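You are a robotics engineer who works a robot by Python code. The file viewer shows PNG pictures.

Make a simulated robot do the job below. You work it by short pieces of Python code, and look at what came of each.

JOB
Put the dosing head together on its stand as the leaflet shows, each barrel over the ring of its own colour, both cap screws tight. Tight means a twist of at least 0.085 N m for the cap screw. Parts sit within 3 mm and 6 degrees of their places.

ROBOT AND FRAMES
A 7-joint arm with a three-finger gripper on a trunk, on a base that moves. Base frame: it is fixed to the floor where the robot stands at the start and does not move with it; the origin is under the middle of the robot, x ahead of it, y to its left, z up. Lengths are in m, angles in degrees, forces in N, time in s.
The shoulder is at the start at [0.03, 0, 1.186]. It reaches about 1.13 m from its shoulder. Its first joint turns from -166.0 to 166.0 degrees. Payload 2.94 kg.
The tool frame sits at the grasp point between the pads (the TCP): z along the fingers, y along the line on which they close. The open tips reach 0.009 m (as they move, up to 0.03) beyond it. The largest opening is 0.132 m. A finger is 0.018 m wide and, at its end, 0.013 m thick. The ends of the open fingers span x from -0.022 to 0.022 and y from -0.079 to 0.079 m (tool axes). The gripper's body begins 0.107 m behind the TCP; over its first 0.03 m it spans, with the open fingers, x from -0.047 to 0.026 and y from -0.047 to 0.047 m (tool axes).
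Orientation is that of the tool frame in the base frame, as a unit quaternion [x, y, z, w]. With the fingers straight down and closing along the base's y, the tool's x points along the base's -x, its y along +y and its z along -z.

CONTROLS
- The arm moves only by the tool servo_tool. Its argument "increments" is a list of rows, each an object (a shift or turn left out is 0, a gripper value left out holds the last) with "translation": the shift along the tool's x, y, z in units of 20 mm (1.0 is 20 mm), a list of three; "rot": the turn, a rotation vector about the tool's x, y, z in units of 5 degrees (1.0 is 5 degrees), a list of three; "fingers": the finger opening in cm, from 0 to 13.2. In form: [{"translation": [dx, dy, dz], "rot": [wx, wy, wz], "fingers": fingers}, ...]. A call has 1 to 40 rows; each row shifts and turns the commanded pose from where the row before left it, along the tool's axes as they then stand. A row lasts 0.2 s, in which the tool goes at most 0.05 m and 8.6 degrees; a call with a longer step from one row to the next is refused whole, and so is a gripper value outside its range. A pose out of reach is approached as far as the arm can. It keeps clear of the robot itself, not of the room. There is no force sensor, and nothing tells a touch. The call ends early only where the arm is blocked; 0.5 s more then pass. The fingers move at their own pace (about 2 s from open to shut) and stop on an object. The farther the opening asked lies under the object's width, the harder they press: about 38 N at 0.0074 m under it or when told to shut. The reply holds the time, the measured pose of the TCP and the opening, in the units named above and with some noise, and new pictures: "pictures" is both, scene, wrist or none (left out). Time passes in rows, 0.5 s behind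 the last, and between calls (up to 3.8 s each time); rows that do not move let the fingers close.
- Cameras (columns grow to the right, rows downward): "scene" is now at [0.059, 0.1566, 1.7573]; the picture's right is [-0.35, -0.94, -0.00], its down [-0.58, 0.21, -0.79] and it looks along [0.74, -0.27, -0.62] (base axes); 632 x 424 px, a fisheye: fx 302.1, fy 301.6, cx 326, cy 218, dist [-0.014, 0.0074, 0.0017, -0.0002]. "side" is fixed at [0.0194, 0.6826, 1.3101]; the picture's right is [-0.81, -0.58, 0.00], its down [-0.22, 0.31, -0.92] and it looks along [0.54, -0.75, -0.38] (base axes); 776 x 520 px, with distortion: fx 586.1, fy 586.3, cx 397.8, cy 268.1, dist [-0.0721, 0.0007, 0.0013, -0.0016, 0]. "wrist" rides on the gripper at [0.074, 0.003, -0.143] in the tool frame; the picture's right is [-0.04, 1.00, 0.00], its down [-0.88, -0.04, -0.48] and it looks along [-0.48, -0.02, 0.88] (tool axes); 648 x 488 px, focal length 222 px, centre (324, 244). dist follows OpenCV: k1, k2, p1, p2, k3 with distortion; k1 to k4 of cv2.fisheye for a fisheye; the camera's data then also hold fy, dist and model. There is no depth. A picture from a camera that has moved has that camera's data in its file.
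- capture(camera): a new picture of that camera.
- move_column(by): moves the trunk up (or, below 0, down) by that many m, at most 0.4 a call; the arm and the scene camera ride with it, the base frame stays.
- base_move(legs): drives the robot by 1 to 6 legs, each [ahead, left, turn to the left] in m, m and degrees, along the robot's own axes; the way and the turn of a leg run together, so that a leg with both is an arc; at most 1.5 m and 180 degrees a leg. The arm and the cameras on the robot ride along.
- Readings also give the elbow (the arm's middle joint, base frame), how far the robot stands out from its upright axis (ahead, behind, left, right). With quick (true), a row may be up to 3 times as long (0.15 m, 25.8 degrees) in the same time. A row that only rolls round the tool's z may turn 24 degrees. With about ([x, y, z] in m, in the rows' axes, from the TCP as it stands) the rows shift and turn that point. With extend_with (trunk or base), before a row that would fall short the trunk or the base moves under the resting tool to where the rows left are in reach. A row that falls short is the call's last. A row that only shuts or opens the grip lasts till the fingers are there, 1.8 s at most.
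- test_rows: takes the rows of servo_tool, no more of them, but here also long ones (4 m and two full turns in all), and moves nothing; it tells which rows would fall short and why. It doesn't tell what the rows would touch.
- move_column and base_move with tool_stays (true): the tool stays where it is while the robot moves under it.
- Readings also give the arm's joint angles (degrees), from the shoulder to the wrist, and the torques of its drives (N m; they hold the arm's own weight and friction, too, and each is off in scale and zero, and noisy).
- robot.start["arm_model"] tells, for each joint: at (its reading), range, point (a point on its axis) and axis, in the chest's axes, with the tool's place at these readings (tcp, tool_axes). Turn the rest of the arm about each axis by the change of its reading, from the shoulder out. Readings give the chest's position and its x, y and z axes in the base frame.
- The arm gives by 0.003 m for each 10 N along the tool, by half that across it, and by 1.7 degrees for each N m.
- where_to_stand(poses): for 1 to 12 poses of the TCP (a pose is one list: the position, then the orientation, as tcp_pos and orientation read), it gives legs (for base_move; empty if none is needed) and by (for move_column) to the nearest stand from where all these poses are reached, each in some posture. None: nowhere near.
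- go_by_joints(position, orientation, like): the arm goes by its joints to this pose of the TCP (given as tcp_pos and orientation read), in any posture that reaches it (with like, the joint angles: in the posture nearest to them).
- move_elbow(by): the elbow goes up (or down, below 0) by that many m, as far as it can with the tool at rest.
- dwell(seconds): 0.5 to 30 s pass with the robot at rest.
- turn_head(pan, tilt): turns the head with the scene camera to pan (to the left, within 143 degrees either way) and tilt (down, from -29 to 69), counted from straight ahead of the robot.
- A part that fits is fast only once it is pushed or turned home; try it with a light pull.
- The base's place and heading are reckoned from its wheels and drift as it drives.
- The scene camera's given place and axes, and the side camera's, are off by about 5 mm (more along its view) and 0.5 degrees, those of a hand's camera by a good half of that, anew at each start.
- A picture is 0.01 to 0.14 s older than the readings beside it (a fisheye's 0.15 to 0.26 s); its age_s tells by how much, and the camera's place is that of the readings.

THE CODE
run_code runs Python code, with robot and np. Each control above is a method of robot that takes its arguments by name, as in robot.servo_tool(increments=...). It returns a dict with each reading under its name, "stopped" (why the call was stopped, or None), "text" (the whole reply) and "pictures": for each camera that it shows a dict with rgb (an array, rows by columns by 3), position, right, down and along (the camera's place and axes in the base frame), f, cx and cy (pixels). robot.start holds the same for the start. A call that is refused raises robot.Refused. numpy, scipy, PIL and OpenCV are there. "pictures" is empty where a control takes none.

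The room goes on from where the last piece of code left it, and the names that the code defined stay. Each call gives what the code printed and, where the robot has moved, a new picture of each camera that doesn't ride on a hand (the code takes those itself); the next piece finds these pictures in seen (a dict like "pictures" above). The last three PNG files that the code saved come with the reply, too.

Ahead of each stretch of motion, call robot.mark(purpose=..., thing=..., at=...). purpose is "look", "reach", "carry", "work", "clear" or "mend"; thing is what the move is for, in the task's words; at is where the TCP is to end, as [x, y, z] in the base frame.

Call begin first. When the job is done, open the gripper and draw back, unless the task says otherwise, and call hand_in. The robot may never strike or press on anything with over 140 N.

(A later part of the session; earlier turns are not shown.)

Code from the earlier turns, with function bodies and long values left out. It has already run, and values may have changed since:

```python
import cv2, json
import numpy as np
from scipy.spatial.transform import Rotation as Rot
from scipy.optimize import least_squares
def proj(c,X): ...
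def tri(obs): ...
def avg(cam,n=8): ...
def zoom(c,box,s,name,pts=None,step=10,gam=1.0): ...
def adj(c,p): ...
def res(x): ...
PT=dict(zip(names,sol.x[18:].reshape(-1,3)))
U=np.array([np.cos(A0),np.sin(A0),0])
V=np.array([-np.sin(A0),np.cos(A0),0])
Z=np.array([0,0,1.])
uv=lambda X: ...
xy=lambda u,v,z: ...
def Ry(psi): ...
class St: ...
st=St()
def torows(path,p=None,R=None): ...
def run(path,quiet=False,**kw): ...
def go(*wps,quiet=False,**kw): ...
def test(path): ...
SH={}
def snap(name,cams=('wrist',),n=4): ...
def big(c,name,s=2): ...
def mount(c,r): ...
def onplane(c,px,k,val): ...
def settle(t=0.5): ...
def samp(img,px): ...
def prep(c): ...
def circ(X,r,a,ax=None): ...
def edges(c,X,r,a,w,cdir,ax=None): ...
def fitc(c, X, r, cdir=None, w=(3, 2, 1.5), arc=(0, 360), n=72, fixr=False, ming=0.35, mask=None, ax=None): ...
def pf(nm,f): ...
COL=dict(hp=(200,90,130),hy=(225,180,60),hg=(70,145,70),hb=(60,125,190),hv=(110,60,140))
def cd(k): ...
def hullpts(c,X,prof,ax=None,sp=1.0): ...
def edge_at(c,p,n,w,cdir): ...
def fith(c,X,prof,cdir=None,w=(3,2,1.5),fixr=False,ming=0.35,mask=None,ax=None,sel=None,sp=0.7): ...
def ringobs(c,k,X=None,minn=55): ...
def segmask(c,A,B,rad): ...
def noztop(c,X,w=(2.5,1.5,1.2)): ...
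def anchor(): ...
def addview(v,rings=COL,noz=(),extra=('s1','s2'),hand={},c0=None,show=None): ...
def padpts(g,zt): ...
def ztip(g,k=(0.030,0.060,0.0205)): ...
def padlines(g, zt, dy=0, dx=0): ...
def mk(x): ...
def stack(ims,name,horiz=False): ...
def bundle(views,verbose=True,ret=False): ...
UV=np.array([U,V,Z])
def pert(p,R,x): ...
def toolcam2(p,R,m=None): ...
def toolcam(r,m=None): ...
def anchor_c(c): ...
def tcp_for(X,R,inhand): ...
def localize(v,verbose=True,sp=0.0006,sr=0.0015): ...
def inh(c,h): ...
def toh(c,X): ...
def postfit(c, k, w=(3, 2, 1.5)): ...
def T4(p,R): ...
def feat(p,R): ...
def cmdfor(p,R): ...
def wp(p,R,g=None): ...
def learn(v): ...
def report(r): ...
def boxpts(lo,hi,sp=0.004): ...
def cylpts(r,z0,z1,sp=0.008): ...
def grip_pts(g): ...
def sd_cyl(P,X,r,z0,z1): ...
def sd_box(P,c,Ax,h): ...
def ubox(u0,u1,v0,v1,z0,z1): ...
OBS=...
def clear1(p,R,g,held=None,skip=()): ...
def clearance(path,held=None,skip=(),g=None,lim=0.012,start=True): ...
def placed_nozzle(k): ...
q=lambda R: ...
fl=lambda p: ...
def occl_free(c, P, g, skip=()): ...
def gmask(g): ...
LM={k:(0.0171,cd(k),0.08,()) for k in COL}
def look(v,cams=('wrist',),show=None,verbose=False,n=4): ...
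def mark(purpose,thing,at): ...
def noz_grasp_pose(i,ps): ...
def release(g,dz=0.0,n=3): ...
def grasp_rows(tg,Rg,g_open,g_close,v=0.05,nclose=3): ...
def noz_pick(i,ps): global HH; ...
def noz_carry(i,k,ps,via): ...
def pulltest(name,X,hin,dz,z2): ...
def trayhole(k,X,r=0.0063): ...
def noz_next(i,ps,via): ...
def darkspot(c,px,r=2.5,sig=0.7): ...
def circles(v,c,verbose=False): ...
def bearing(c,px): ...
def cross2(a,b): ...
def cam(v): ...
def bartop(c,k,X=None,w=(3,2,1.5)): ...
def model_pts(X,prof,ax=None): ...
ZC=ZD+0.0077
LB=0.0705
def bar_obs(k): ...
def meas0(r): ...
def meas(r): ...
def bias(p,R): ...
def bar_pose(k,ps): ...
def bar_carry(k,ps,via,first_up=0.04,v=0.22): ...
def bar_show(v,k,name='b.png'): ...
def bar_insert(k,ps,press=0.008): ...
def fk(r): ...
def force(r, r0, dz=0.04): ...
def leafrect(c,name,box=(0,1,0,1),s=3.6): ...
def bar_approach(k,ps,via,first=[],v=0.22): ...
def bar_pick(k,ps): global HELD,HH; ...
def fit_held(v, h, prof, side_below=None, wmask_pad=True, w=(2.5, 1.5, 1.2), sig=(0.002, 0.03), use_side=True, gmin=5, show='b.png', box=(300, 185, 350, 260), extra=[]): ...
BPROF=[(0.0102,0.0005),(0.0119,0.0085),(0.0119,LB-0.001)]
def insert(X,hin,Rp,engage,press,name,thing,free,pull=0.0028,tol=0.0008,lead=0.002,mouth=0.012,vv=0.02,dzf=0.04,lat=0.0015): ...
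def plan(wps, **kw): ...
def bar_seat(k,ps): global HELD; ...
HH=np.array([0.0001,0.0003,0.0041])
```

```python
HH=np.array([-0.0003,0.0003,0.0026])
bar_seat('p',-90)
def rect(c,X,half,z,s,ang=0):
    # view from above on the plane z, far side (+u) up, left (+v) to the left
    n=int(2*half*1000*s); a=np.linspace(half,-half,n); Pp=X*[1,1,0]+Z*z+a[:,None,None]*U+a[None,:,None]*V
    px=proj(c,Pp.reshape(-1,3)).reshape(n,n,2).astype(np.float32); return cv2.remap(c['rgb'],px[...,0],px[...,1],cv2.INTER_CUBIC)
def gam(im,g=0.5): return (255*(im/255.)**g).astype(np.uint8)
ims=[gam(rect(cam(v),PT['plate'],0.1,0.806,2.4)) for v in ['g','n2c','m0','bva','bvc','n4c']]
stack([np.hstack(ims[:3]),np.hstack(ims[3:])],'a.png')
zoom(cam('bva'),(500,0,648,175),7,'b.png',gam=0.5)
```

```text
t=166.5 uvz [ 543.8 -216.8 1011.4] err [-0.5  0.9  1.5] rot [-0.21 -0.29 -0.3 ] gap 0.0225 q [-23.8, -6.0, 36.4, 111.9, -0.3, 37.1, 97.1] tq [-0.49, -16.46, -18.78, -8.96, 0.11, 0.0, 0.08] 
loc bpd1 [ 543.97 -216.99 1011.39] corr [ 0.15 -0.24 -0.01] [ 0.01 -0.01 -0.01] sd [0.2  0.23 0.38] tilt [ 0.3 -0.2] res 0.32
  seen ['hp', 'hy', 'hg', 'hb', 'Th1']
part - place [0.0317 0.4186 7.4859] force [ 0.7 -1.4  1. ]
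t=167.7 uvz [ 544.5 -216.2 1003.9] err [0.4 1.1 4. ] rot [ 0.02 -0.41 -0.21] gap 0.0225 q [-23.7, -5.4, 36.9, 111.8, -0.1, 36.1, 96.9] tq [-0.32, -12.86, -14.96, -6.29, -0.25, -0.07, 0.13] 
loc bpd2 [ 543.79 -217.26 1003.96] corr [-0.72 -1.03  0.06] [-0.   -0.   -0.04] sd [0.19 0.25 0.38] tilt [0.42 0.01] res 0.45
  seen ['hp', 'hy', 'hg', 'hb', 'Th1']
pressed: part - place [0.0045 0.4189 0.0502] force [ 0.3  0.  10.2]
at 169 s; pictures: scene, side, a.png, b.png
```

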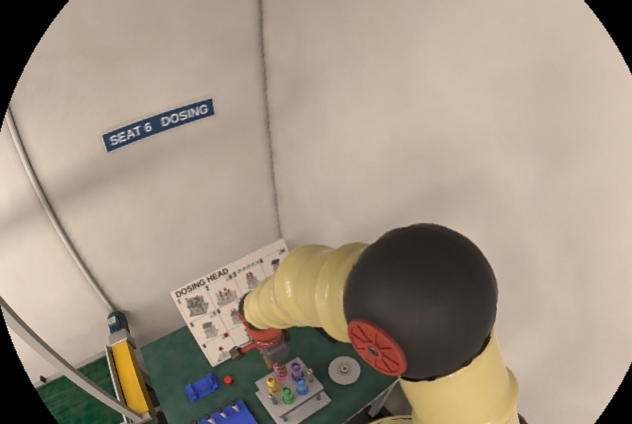

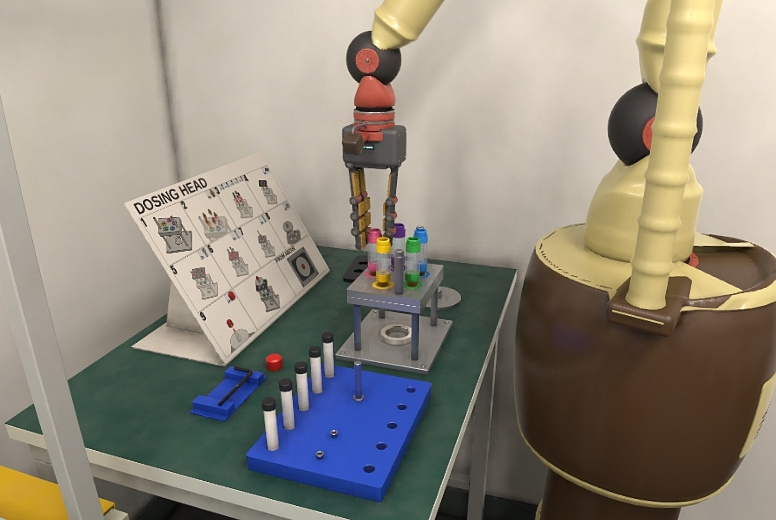

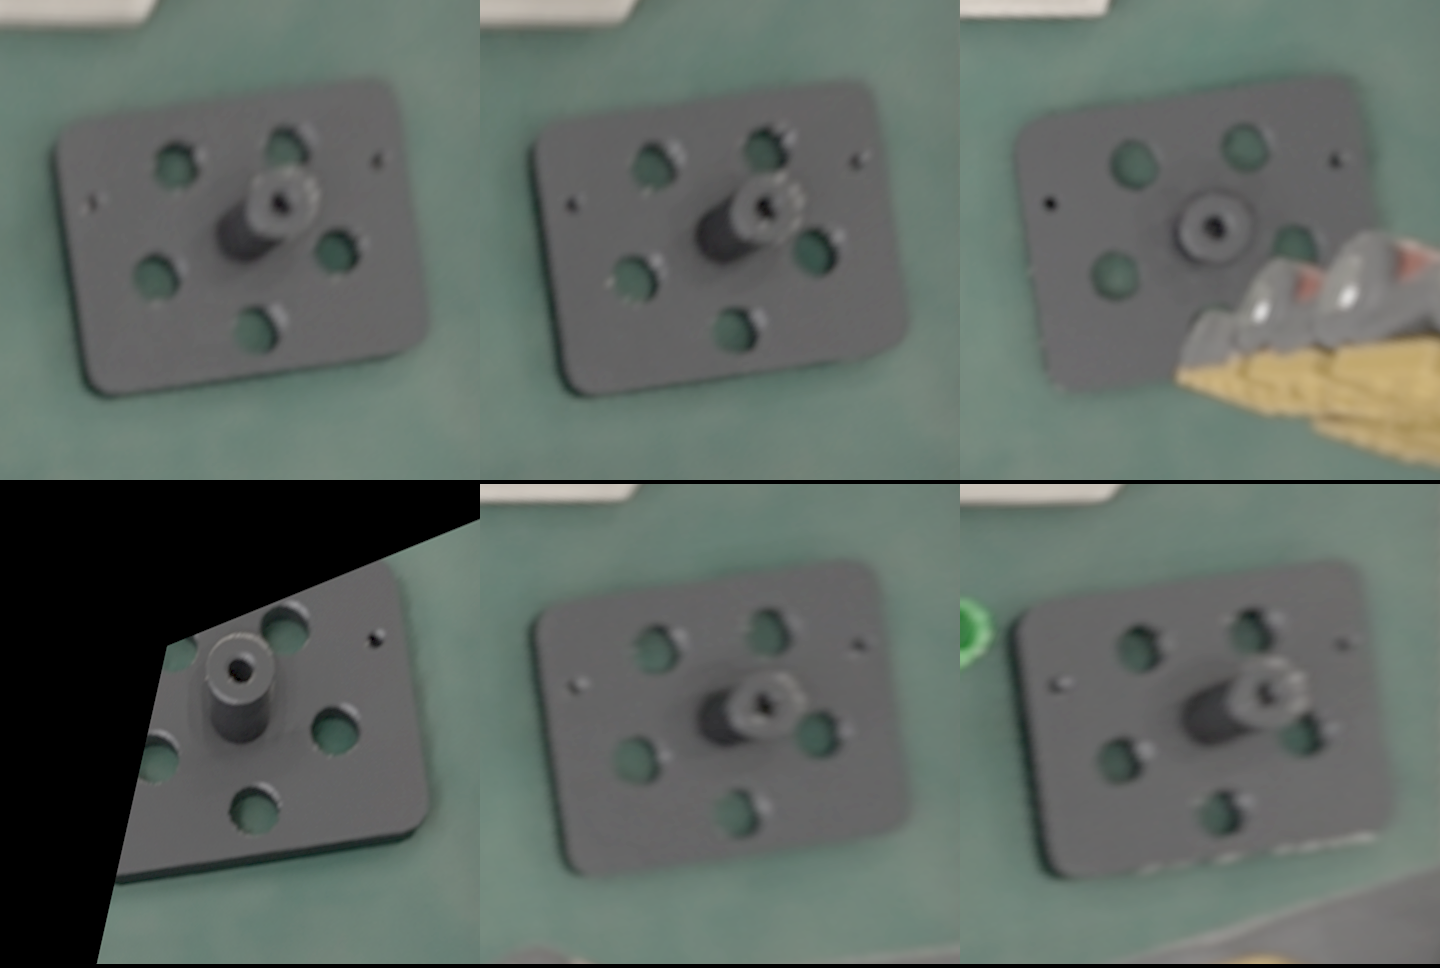

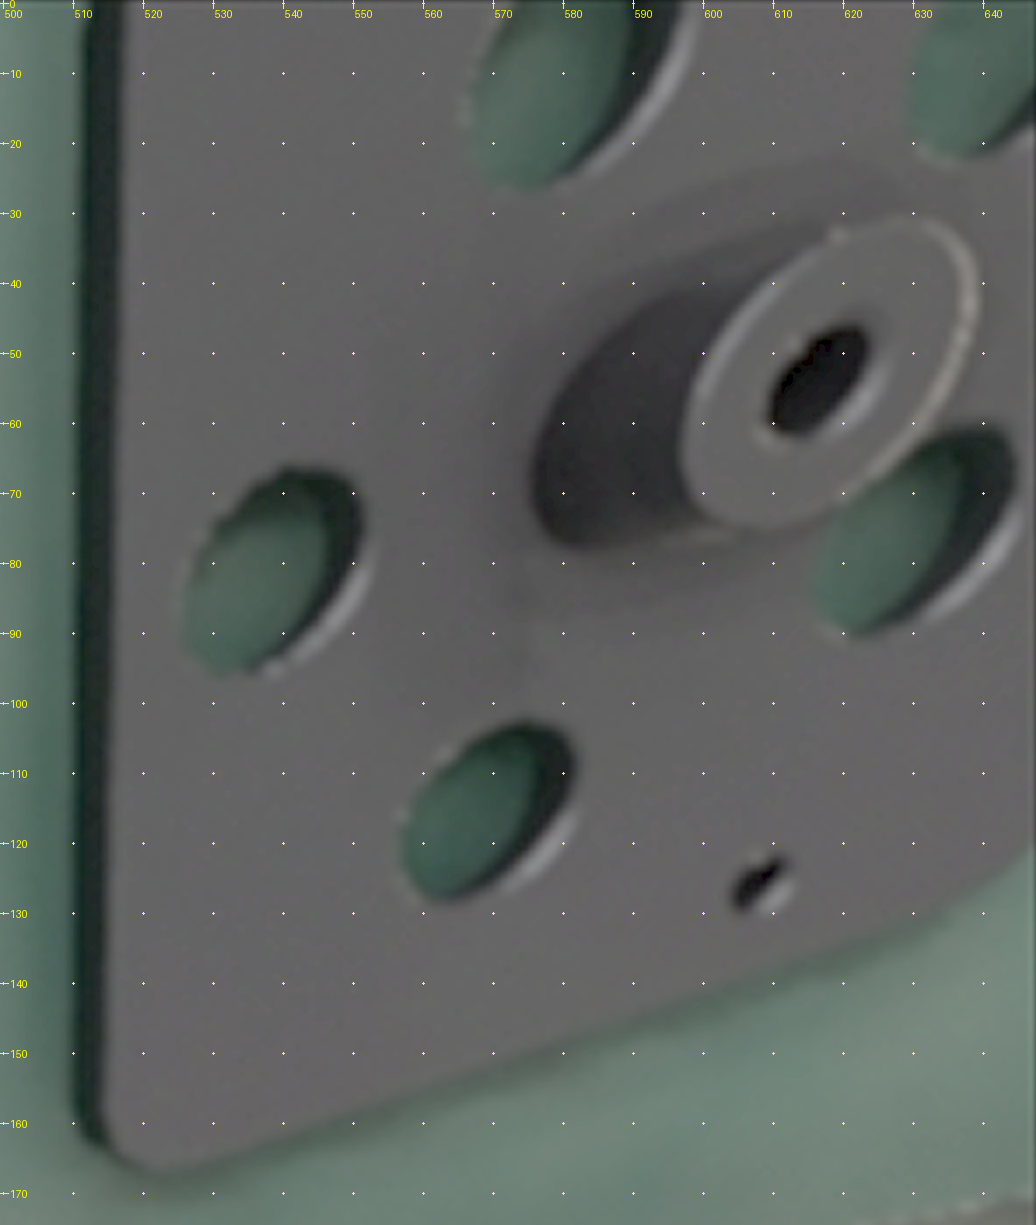

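```python
CEN=np.mean([PT[k] for k in COL],0); qq=np.array([uv(PT[k]-CEN)[0]+1j*uv(PT[k]-CEN)[1] for k in ['hp','hy','hg','hb','hv']])
TH0=np.degrees(np.angle((qq*np.exp(-2j*np.pi*np.arange(5)/5)).mean())); print('stand centre',uv(CEN)*1000,'angle',TH0)
def Rzb(a): return Rot.from_euler('z',a+17.5,degrees=True).as_matrix()
for k in('postL','postR'): print(k,(PT[k]-CEN)@Rzb(TH0)*1000)
PH=[0.04*np.array([np.cos(a),np.sin(a),0]) for a in np.radians(72*np.arange(5))]
PG=dict(rh=0.0103,c=0.001,t=0.008,a=0.058,b=0.072,su=-0.022,sv=0.0602,rhub=0.013,hh=0.020)
def plate_edges(cp,G):
    # cp: camera position in the plate's frame (origin: centre of the top face); returns points, tangents, group
    P=[];T=[];K=[]; a=np.radians(np.arange(0,360,8.)); d=np.c_[np.cos(a),np.sin(a),0*a]; t=np.c_[-np.sin(a),np.cos(a),0*a]
    for i,h in enumerate(PH):
        for z,z2 in [(-G['c'],-G['t']+G['c']),(-G['t']+G['c'],-G['c'])]:
            p=h+G['rh']*d+[0,0,z]; o=cp+(p-cp)*((z2-cp[2])/(z-cp[2])); ok=np.linalg.norm((o-h)[:,:2],axis=1)<G['rh']-0.0002
            P.append(p[ok]);T.append(t[ok]);K+=[i]*ok.sum()
    for n,hl,hw,kk in [((1,0),G['a'],G['b'],5),((-1,0),G['a'],G['b'],6),((0,1),G['b'],G['a'],7),((0,-1),G['b'],G['a'],8)]:
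        n=np.array([*n,0.]); tt=np.cross(Z,n); z=-G['t']+0.0005 if cp@n>hl else -0.0005; s=np.linspace(-hw+0.012,hw-0.012,36)
        P.append(n*hl+np.outer(s,tt)+[0,0,z]); T.append(np.tile(tt,(len(s),1))); K+=[kk]*len(s)
    P,T,K=np.concatenate(P),np.concatenate(T),np.array(K)
    # hidden behind the hub?
    ok=np.ones(len(P),bool)
    for z in np.linspace(0,G['hh'],8): o=cp+(P-cp)*((z-cp[2])/(P[:,2]-cp[2]))[:,None]; ok&=np.hypot(o[:,0],o[:,1])>G['rhub']+0.002
    return P[ok],T[ok],K[ok]
def fit_plate(v,X,R,prior=(.003,.003,.0004,.003,.003,.03),groups=range(9),geo=False,w=(3,2,1.3),show=None,gmin=1.5,G=None,box=None):
    c=cam(v); G=dict(PG if G is None else G); gm=gmask(SH[v]['r']['finger_gap']); x=np.zeros(9)
    def pose(x): return X+x[:3]@UV,Rot.from_rotvec(x[3:6]@UV).as_matrix()@R
    for ww in w:
        X1,R1=pose(x); P,T,K=plate_edges((c['position']-X1)@R1,G); Pw=X1+P@R1.T; p=proj(c,Pw); t=proj(c,Pw+T@R1.T*1e-4)-p; n=np.c_[t[:,1],-t[:,0]]; n/=np.linalg.norm(n,axis=1)[:,None]
        ok=(p[:,0]>4)&(p[:,0]<643)&(p[:,1]>4)&(p[:,1]<483)&np.isin(K,list(groups)); ok[ok]&=gm[np.int32(p[ok,1]+.5),np.int32(p[ok,0]+.5)]==0
        P,T,K,p,n=P[ok],T[ok],K[ok],p[ok],n[ok]; Nn=np.cross(T,Z)
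        Pd=P+Nn*np.where(K<5,x[6],np.where(K<7,x[7],x[8]))[:,None]
        e,g,ok=edge_at(c,proj(c,X1+Pd@R1.T),n,ww,None); ok&=g>gmin; P,K,Nn,n,e=P[ok],K[ok],Nn[ok],n[ok],e[ok]
        def f(x):
            X1,R1=pose(x); Pd=P+Nn*np.where(K<5,x[6],np.where(K<7,x[7],x[8]))[:,None]
            return np.r_[np.sum((proj(c,X1+Pd@R1.T)-e)*n,1),0.5*x[:6]/np.array(prior),0.5*x[6:]/(0.003 if geo else 0.0003)]
        s=least_squares(f,x,loss='cauchy',f_scale=0.3,x_scale=1e-3); x=s.x
    X1,R1=pose(x); ang=np.degrees(np.arctan2(R1[:,0]@V,R1[:,0]@U))
    print(v,'plate',np.round(uv(X1)*1000,2),'angle %.2f'%ang,'tilt',np.round(np.degrees(uv(R1[:,2])[:2]),2),'geo',np.round(x[6:]*1000,2),'n',len(P),'rms %.2f'%(np.median(np.abs(s.fun))*1.48))
    if show:
        lo=np.int32(e.min(0)-8); hi=np.int32(e.max(0)+8); zoom(c,box or (*lo,*hi),min(10,1300/(hi-lo).max()),show,pts=e,gam=0.6)
    return X1,R1
XP=PT['plate']*[1,1,0]+Z*0.806; RP=Rzb(188.6)
for v in ['g','n2c','m0','bva','bvc','n4c','n4e']: fit_plate(v,XP,RP,geo=True,show='a.png' if v=='m0' else 'b.png' if v=='n2c' else None)
for v in ['byc','bpc','bpd2']:
    for k in COL:
        cc=cam(v); X=PT[k]*[1,1,0]+Z*(ZC+LB); px=proj(cc,X)[0]
        if gmask(0.023)[int(px[1]),int(px[0])] or np.linalg.norm(uv(X-cc['tp'])[:2])<0.01: continue
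        f=fith(cc,X,[(0.01,-0.0005),(0.01,-0.002)],None,w=(2.5,1.5,1.2),sel=lambda D,n:n@((px-proj(cc,X-Z*0.01)[0])/np.linalg.norm(px-proj(cc,X-Z*0.01)[0]))>-0.2)
        if f: print(v,k,np.round(uv(f['X']-X)*1000,2),'r %.2f rms %.2f n %d'%(f['r']*1000,f['rms'],f['n']))
```

```text
stand centre [ 504.6158 -218.0511  923.1083] angle 0.12978111978005094
postL [-22.2439  60.3193  71.2655]
postR [-22.244  -59.9346  71.2644]
g plate [ 652.   -507.87  810.49] angle -170.83 tilt [-0.01 -3.05] geo [1.82 0.72 2.92] n 304 rms 0.45
n2c plate [ 653.64 -510.23  806.06] angle -172.00 tilt [ 0.39 -0.07] geo [-0.01  1.23  0.45] n 301 rms 0.25
m0 plate [ 653.79 -508.62  810.43] angle -171.41 tilt [-0.01  0.02] geo [0.93 2.67 1.95] n 241 rms 0.25
bva plate [ 654.91 -509.99  806.  ] angle -172.56 tilt [0.61 2.36] geo [-0.11  5.4  -2.21] n 200 rms 0.49
bvc plate [ 652.47 -507.28  812.41] angle -171.48 tilt [-0.02 -0.02] geo [1.79 2.65 1.31] n 318 rms 0.39
n4c plate [ 652.07 -507.8   809.96] angle -171.58 tilt [-0.01 -0.02] geo [-0.22  0.54  0.06] n 251 rms 0.19
n4e plate [ 652.06 -508.03  811.28] angle -171.76 tilt [ 0.03 -0.05] geo [1.75 0.31 1.97] n 252 rms 0.36
byc hg [ 0.71 -0.21  0.  ] r 9.44 rms 0.23 n 53
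byc hb [-0.21  0.43  0.  ] r 9.96 rms 0.21 n 63
byc hv [ 0.29 -0.99  0.  ] r 8.77 rms 0.17 n 36
bpc hy [-1.24  1.14  0.  ] r 10.17 rms 0.22 n 74
bpc hg [0.91 0.78 0.  ] r 10.33 rms 0.26 n 54
bpc hb [-0.77 -0.25  0.  ] r 10.12 rms 0.10 n 55
bpd2 hy [-1.06  1.46  0.  ] r 10.29 rms 0.21 n 74
bpd2 hg [0.61 0.82 0.  ] r 10.19 rms 0.20 n 45
bpd2 hb [ 0.   -1.75  0.  ] r 8.54 rms 0.22 n 39
at 169 s; pictures: b.png, a.png
```

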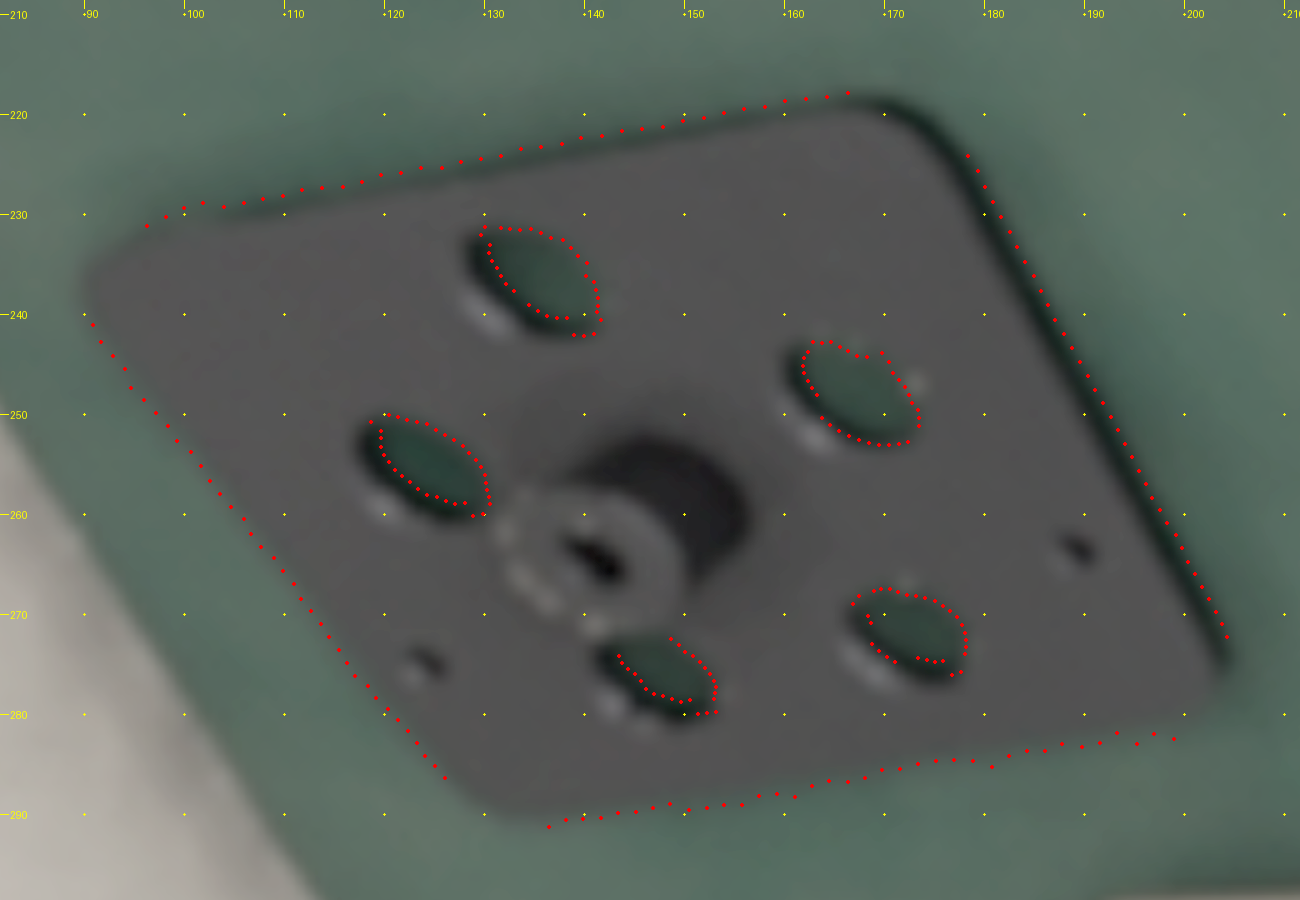

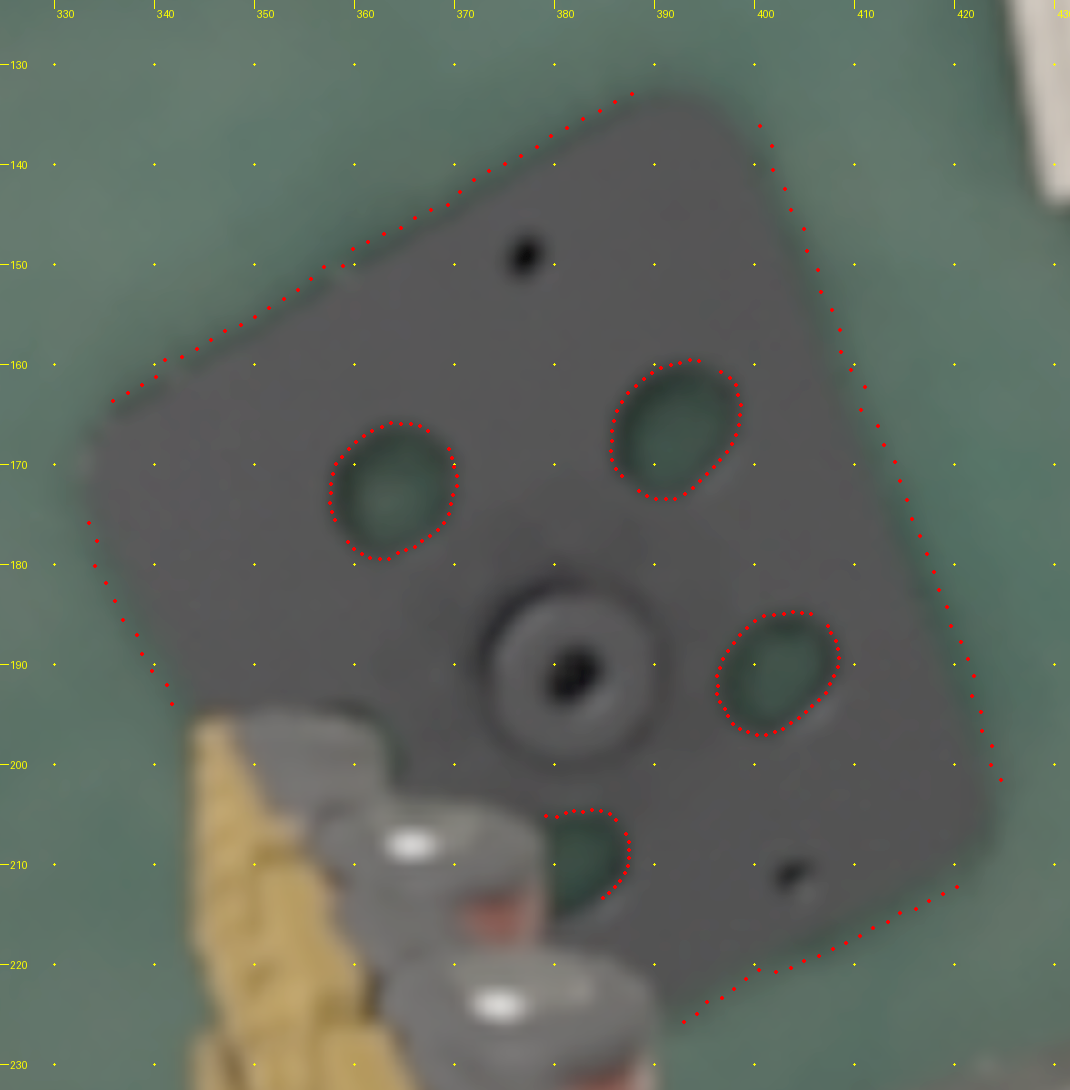

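```python
import inspect
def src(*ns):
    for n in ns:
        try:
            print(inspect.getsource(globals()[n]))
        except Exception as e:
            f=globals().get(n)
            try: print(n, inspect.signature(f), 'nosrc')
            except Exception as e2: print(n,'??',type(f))
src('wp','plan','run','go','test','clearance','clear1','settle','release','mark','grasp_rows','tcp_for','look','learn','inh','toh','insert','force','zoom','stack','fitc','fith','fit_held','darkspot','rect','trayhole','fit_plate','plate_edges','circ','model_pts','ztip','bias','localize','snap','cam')
print(PT.keys()); print(LM if len(str(LM))<3000 else list(LM)); print(list(OBS)); 
```

```text
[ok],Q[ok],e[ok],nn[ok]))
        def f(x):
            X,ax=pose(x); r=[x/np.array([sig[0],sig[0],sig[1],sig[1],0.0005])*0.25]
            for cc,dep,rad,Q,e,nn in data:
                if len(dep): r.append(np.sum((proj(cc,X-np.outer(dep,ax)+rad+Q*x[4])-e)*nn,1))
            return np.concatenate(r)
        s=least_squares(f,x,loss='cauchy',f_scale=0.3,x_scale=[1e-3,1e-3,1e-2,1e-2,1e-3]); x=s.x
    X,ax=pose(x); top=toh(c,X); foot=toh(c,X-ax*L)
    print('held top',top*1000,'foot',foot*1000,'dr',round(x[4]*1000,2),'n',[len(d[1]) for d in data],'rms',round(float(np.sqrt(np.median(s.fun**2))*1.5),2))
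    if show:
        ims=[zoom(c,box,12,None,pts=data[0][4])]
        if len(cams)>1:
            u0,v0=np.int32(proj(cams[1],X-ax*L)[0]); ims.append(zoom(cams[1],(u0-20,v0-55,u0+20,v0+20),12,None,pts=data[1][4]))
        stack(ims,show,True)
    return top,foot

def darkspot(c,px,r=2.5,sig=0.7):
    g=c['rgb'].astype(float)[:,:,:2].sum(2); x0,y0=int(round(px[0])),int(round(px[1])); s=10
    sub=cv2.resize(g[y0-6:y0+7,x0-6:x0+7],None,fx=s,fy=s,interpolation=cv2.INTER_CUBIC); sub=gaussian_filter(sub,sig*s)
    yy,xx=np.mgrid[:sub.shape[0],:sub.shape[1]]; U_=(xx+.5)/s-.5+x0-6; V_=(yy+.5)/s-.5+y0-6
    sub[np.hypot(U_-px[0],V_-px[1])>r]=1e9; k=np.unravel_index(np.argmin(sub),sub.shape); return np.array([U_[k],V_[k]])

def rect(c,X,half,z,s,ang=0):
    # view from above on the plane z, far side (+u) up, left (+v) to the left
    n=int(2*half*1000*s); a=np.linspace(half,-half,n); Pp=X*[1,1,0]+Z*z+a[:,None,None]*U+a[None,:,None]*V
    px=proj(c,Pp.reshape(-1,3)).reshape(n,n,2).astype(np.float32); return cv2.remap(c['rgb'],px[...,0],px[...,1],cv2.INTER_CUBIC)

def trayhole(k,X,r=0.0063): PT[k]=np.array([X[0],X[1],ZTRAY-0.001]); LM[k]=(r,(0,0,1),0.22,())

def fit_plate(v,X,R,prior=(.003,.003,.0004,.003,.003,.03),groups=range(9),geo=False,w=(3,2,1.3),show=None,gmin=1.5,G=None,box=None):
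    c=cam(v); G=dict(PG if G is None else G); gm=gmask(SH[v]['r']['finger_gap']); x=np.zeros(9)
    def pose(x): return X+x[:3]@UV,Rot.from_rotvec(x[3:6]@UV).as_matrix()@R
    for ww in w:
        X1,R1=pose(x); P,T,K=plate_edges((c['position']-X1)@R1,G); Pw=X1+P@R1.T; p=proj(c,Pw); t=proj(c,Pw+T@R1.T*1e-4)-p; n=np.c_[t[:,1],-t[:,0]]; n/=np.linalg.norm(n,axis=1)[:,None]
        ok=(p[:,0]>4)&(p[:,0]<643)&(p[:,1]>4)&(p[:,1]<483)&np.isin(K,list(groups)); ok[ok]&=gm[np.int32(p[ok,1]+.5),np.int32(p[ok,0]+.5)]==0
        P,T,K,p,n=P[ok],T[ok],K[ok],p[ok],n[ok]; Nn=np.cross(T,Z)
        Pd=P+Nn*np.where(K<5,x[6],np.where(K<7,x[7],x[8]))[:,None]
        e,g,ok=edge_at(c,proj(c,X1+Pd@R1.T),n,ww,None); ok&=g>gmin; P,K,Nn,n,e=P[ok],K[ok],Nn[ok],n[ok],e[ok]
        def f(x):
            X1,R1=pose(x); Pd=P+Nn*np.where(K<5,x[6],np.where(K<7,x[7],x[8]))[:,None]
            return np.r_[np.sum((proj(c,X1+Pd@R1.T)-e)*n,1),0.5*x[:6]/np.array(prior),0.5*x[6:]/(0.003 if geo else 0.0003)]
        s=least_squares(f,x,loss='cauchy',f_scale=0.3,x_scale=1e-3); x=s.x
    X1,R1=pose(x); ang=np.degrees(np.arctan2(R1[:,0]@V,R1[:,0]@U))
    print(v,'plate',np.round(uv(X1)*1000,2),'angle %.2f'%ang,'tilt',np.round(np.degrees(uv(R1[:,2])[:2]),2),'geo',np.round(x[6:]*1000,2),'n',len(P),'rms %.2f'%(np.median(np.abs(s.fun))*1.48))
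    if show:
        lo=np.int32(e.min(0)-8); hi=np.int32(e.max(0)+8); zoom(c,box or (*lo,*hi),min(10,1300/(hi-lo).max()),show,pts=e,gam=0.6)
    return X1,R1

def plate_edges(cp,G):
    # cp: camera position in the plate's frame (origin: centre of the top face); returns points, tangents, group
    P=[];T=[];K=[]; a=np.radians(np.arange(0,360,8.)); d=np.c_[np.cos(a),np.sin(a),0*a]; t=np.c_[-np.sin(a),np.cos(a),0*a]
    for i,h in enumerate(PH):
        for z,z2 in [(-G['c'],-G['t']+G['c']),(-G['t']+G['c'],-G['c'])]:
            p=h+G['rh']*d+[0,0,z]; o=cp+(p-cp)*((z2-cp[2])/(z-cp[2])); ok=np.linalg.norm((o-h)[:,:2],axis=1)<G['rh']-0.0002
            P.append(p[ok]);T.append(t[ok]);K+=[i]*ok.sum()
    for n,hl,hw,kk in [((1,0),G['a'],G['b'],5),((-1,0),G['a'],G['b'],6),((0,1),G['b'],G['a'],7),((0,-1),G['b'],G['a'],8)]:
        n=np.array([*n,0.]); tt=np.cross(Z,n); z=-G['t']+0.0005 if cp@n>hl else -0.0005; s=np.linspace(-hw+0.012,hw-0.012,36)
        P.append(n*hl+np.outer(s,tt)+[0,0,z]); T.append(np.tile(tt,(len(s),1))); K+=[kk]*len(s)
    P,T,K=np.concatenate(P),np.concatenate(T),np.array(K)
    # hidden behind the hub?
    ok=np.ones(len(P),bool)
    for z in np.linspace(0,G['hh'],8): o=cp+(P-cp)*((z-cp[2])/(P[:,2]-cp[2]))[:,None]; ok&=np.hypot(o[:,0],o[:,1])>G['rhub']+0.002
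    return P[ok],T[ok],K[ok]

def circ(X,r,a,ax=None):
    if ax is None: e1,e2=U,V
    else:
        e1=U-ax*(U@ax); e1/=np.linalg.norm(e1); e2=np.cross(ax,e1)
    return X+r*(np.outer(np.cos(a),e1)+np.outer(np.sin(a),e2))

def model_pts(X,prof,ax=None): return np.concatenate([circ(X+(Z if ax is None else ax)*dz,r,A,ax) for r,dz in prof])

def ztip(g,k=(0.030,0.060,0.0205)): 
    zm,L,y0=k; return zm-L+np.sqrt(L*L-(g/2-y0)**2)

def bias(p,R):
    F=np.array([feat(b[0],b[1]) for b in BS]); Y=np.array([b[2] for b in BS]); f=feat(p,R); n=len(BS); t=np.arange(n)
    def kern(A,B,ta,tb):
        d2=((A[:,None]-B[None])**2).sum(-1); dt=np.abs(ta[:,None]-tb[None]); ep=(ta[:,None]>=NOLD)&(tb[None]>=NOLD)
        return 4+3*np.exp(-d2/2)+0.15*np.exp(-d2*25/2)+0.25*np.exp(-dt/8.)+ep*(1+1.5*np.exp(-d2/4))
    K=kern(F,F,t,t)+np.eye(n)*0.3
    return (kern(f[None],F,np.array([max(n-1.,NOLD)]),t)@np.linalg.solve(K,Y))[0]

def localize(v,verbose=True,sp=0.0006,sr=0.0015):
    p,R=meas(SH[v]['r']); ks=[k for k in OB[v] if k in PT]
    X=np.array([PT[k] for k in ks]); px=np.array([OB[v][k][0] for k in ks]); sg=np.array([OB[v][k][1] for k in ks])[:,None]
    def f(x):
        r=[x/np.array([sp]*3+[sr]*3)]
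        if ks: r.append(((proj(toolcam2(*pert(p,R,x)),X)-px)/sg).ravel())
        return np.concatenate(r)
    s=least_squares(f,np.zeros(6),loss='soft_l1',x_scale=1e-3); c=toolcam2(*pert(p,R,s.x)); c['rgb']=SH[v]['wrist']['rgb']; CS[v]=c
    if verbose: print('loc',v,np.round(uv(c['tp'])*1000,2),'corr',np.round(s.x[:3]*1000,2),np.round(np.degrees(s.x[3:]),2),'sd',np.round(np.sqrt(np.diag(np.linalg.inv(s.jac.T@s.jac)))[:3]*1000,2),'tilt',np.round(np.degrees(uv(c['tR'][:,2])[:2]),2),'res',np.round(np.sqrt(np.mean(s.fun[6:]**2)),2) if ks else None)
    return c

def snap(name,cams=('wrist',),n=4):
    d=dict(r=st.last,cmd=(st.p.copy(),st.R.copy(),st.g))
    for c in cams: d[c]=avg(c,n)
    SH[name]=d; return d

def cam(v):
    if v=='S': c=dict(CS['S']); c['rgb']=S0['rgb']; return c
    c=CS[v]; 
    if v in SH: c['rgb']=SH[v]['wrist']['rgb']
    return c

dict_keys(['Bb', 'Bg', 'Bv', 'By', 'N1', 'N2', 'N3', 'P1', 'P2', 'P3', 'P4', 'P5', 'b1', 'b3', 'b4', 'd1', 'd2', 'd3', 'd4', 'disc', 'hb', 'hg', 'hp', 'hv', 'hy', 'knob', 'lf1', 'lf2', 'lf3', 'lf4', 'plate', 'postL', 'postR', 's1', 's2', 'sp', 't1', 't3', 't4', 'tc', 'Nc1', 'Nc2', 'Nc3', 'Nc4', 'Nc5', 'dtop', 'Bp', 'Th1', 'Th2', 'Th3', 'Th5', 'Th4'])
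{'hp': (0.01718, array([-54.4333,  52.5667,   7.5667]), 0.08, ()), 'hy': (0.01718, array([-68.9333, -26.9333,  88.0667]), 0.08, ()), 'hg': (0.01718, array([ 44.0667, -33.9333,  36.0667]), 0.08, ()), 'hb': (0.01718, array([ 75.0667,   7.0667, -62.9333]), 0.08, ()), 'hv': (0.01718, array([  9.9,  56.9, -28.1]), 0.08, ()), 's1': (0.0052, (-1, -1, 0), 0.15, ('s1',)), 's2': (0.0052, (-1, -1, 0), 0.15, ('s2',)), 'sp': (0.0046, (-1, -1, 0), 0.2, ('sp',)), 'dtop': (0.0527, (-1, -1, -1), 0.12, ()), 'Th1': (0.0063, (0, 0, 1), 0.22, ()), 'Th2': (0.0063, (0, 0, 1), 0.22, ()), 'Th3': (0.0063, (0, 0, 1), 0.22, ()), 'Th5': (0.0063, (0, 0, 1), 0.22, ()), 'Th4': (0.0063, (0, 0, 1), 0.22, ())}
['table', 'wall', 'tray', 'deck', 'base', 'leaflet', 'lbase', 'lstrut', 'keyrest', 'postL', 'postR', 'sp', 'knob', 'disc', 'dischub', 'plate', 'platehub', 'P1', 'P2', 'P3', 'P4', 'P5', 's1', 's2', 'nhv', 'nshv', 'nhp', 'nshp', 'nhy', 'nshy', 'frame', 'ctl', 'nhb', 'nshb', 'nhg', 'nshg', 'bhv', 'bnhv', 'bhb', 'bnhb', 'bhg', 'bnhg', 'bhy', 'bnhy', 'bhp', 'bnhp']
at 169 s; pictures: none, as the robot has not moved
```

```python
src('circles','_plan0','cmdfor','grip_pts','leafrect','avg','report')
d=snap('now',('wrist','side','scene'))
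zoom(d['side'],(100,100,700,480),2.3,'a.png',step=50); zoom(d['scene'],(150,40,560,380),3.2,'b.png',step=50); zoom(d['wrist'],(0,0,648,488),2,'c.png',step=50)
print(list(SH))
```

```text
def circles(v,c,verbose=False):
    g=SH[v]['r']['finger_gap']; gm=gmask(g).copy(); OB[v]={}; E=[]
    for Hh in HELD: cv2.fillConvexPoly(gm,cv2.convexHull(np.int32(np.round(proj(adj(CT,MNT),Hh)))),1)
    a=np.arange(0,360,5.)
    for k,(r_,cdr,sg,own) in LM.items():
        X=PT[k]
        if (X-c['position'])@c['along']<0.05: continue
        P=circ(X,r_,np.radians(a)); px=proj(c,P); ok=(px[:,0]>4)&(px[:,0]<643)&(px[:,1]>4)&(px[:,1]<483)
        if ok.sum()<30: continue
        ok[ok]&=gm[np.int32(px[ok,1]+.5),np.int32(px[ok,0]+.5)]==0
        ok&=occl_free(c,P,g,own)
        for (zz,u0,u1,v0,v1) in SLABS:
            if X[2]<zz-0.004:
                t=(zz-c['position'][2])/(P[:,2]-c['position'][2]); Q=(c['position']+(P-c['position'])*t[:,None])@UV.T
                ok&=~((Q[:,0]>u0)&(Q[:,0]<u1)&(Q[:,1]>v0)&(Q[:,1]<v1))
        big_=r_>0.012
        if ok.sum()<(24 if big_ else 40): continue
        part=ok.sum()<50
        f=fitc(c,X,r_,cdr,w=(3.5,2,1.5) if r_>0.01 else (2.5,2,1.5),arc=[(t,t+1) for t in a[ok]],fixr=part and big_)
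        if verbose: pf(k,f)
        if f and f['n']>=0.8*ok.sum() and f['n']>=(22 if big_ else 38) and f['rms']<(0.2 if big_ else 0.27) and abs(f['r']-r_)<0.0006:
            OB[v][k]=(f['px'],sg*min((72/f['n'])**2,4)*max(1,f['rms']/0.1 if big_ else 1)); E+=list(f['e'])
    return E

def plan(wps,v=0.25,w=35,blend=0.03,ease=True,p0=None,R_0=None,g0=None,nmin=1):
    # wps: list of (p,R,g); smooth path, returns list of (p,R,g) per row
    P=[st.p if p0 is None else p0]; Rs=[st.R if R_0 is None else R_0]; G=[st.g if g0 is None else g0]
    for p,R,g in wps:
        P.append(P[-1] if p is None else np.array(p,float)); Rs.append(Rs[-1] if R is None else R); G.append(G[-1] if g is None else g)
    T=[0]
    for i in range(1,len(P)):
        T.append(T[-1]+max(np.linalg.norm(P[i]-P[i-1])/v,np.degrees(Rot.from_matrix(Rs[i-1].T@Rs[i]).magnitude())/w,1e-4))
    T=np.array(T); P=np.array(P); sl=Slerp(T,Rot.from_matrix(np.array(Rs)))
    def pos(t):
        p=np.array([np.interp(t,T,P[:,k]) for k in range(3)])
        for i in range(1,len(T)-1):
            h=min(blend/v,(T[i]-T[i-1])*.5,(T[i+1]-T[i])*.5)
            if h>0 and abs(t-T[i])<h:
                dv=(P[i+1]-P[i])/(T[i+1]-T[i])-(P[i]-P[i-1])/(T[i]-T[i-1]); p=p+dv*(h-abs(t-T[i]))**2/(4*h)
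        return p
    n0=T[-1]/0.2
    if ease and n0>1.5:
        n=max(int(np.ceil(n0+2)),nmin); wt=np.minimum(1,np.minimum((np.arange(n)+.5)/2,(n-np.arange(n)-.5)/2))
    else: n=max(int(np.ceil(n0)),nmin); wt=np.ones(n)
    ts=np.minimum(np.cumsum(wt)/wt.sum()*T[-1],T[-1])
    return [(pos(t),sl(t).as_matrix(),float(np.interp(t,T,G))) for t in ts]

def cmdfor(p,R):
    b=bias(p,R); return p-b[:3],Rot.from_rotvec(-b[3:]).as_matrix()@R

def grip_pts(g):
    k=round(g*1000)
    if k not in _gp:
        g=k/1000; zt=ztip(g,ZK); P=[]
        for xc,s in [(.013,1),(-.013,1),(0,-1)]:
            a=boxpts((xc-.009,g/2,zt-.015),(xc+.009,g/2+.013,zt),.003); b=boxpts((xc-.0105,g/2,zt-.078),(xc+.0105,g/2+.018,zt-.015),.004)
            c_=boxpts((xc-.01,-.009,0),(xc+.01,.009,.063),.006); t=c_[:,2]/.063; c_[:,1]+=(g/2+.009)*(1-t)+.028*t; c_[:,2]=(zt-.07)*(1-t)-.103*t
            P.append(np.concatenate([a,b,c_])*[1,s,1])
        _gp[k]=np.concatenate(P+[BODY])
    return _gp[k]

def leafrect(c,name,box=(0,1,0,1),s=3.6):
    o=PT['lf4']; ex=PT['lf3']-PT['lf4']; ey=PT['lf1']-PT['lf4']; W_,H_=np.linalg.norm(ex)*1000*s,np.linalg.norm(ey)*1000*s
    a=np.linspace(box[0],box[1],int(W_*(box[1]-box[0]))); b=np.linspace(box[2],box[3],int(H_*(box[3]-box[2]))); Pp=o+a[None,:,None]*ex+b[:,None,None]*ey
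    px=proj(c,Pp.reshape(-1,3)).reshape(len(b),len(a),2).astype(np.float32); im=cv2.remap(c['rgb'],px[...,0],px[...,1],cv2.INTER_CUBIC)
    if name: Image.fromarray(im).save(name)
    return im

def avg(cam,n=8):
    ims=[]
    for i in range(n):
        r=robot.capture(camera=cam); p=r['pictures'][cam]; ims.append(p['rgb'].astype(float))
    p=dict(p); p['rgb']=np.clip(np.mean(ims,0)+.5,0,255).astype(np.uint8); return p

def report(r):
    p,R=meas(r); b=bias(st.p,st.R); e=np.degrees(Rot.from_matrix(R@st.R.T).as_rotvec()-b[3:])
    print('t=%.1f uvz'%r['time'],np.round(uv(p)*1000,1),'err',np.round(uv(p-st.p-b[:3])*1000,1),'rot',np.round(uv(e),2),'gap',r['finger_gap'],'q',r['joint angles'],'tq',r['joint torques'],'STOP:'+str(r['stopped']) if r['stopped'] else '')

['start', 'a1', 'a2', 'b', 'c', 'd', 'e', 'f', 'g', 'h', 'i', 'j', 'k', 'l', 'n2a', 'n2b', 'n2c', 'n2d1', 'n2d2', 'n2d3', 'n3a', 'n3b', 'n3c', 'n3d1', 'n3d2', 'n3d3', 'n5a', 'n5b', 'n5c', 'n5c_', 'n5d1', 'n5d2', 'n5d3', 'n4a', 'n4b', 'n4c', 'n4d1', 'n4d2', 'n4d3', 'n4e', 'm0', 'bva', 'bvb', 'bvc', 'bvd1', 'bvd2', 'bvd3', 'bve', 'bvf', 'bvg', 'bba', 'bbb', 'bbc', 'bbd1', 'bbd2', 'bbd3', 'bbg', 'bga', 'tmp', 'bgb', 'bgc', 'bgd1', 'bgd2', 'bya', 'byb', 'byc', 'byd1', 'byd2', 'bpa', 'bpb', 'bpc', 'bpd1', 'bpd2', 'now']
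at 169 s; pictures: a.png, b.png, c.png
```

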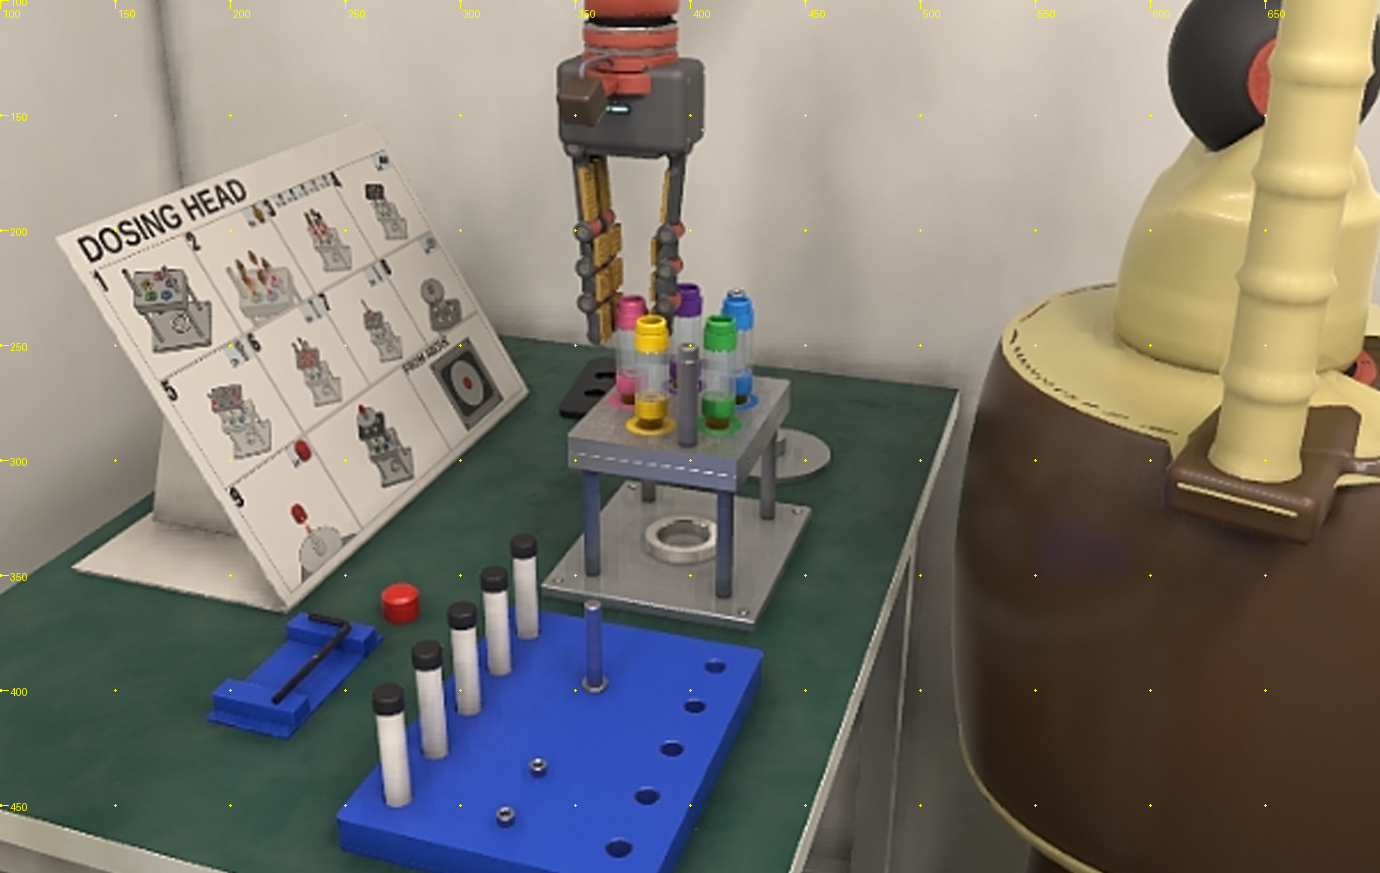

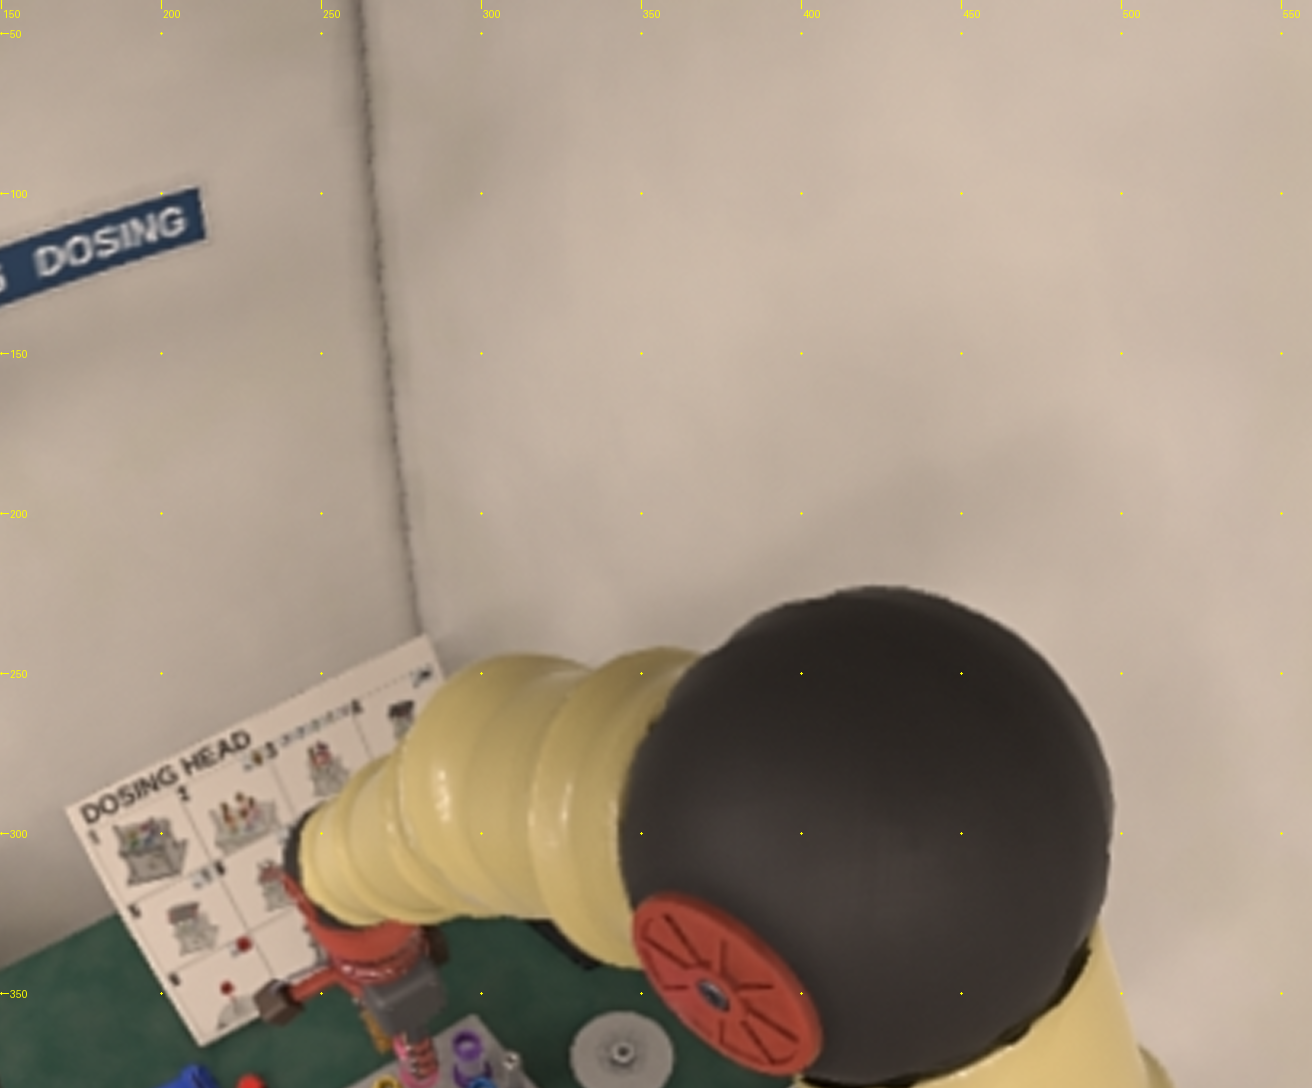

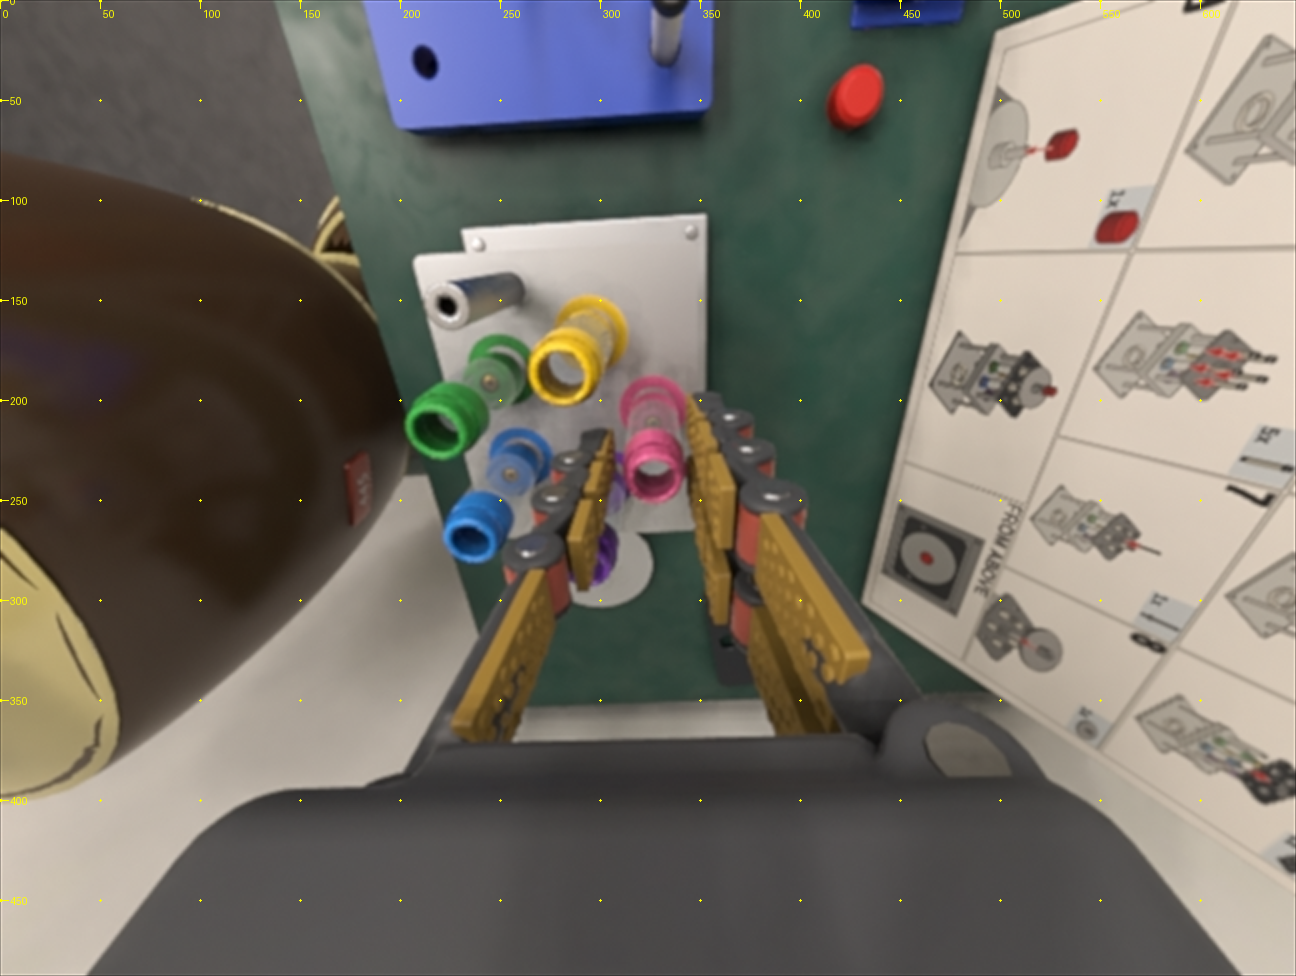

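```python
PLX=xy(0.653,-0.509,0.806); Rg=Ry(-90)
hov=PLX+Z*(0.002+0.029+0.036)
pa0=plan([(st.p+Z*0.05,None,2.9),wp(xy(0.63,-0.40,1.05),Rg,3.8),wp(hov+Z*0.05,Rg,3.8),wp(hov,Rg,3.8)],v=0.22,blend=0.025)
clearance(pa0,lim=0.03); test(pa0)
```

```text
clearance {'bhp': (np.float64(2.2), 0), 'bnhp': (np.float64(4.2), 0), 'bhy': (np.float64(15.0), 0), 'bhv': (np.float64(16.3), 0), 'bnhv': (np.float64(16.6), 2), 'bnhy': (np.float64(17.0), 0), 'platehub': (np.float64(17.9), 12), 'bhg': (np.float64(29.3), 0), 'bhb': (np.float64(29.7), 0)} rows 13
every row is in reach
at 169 s; pictures: scene, side
```

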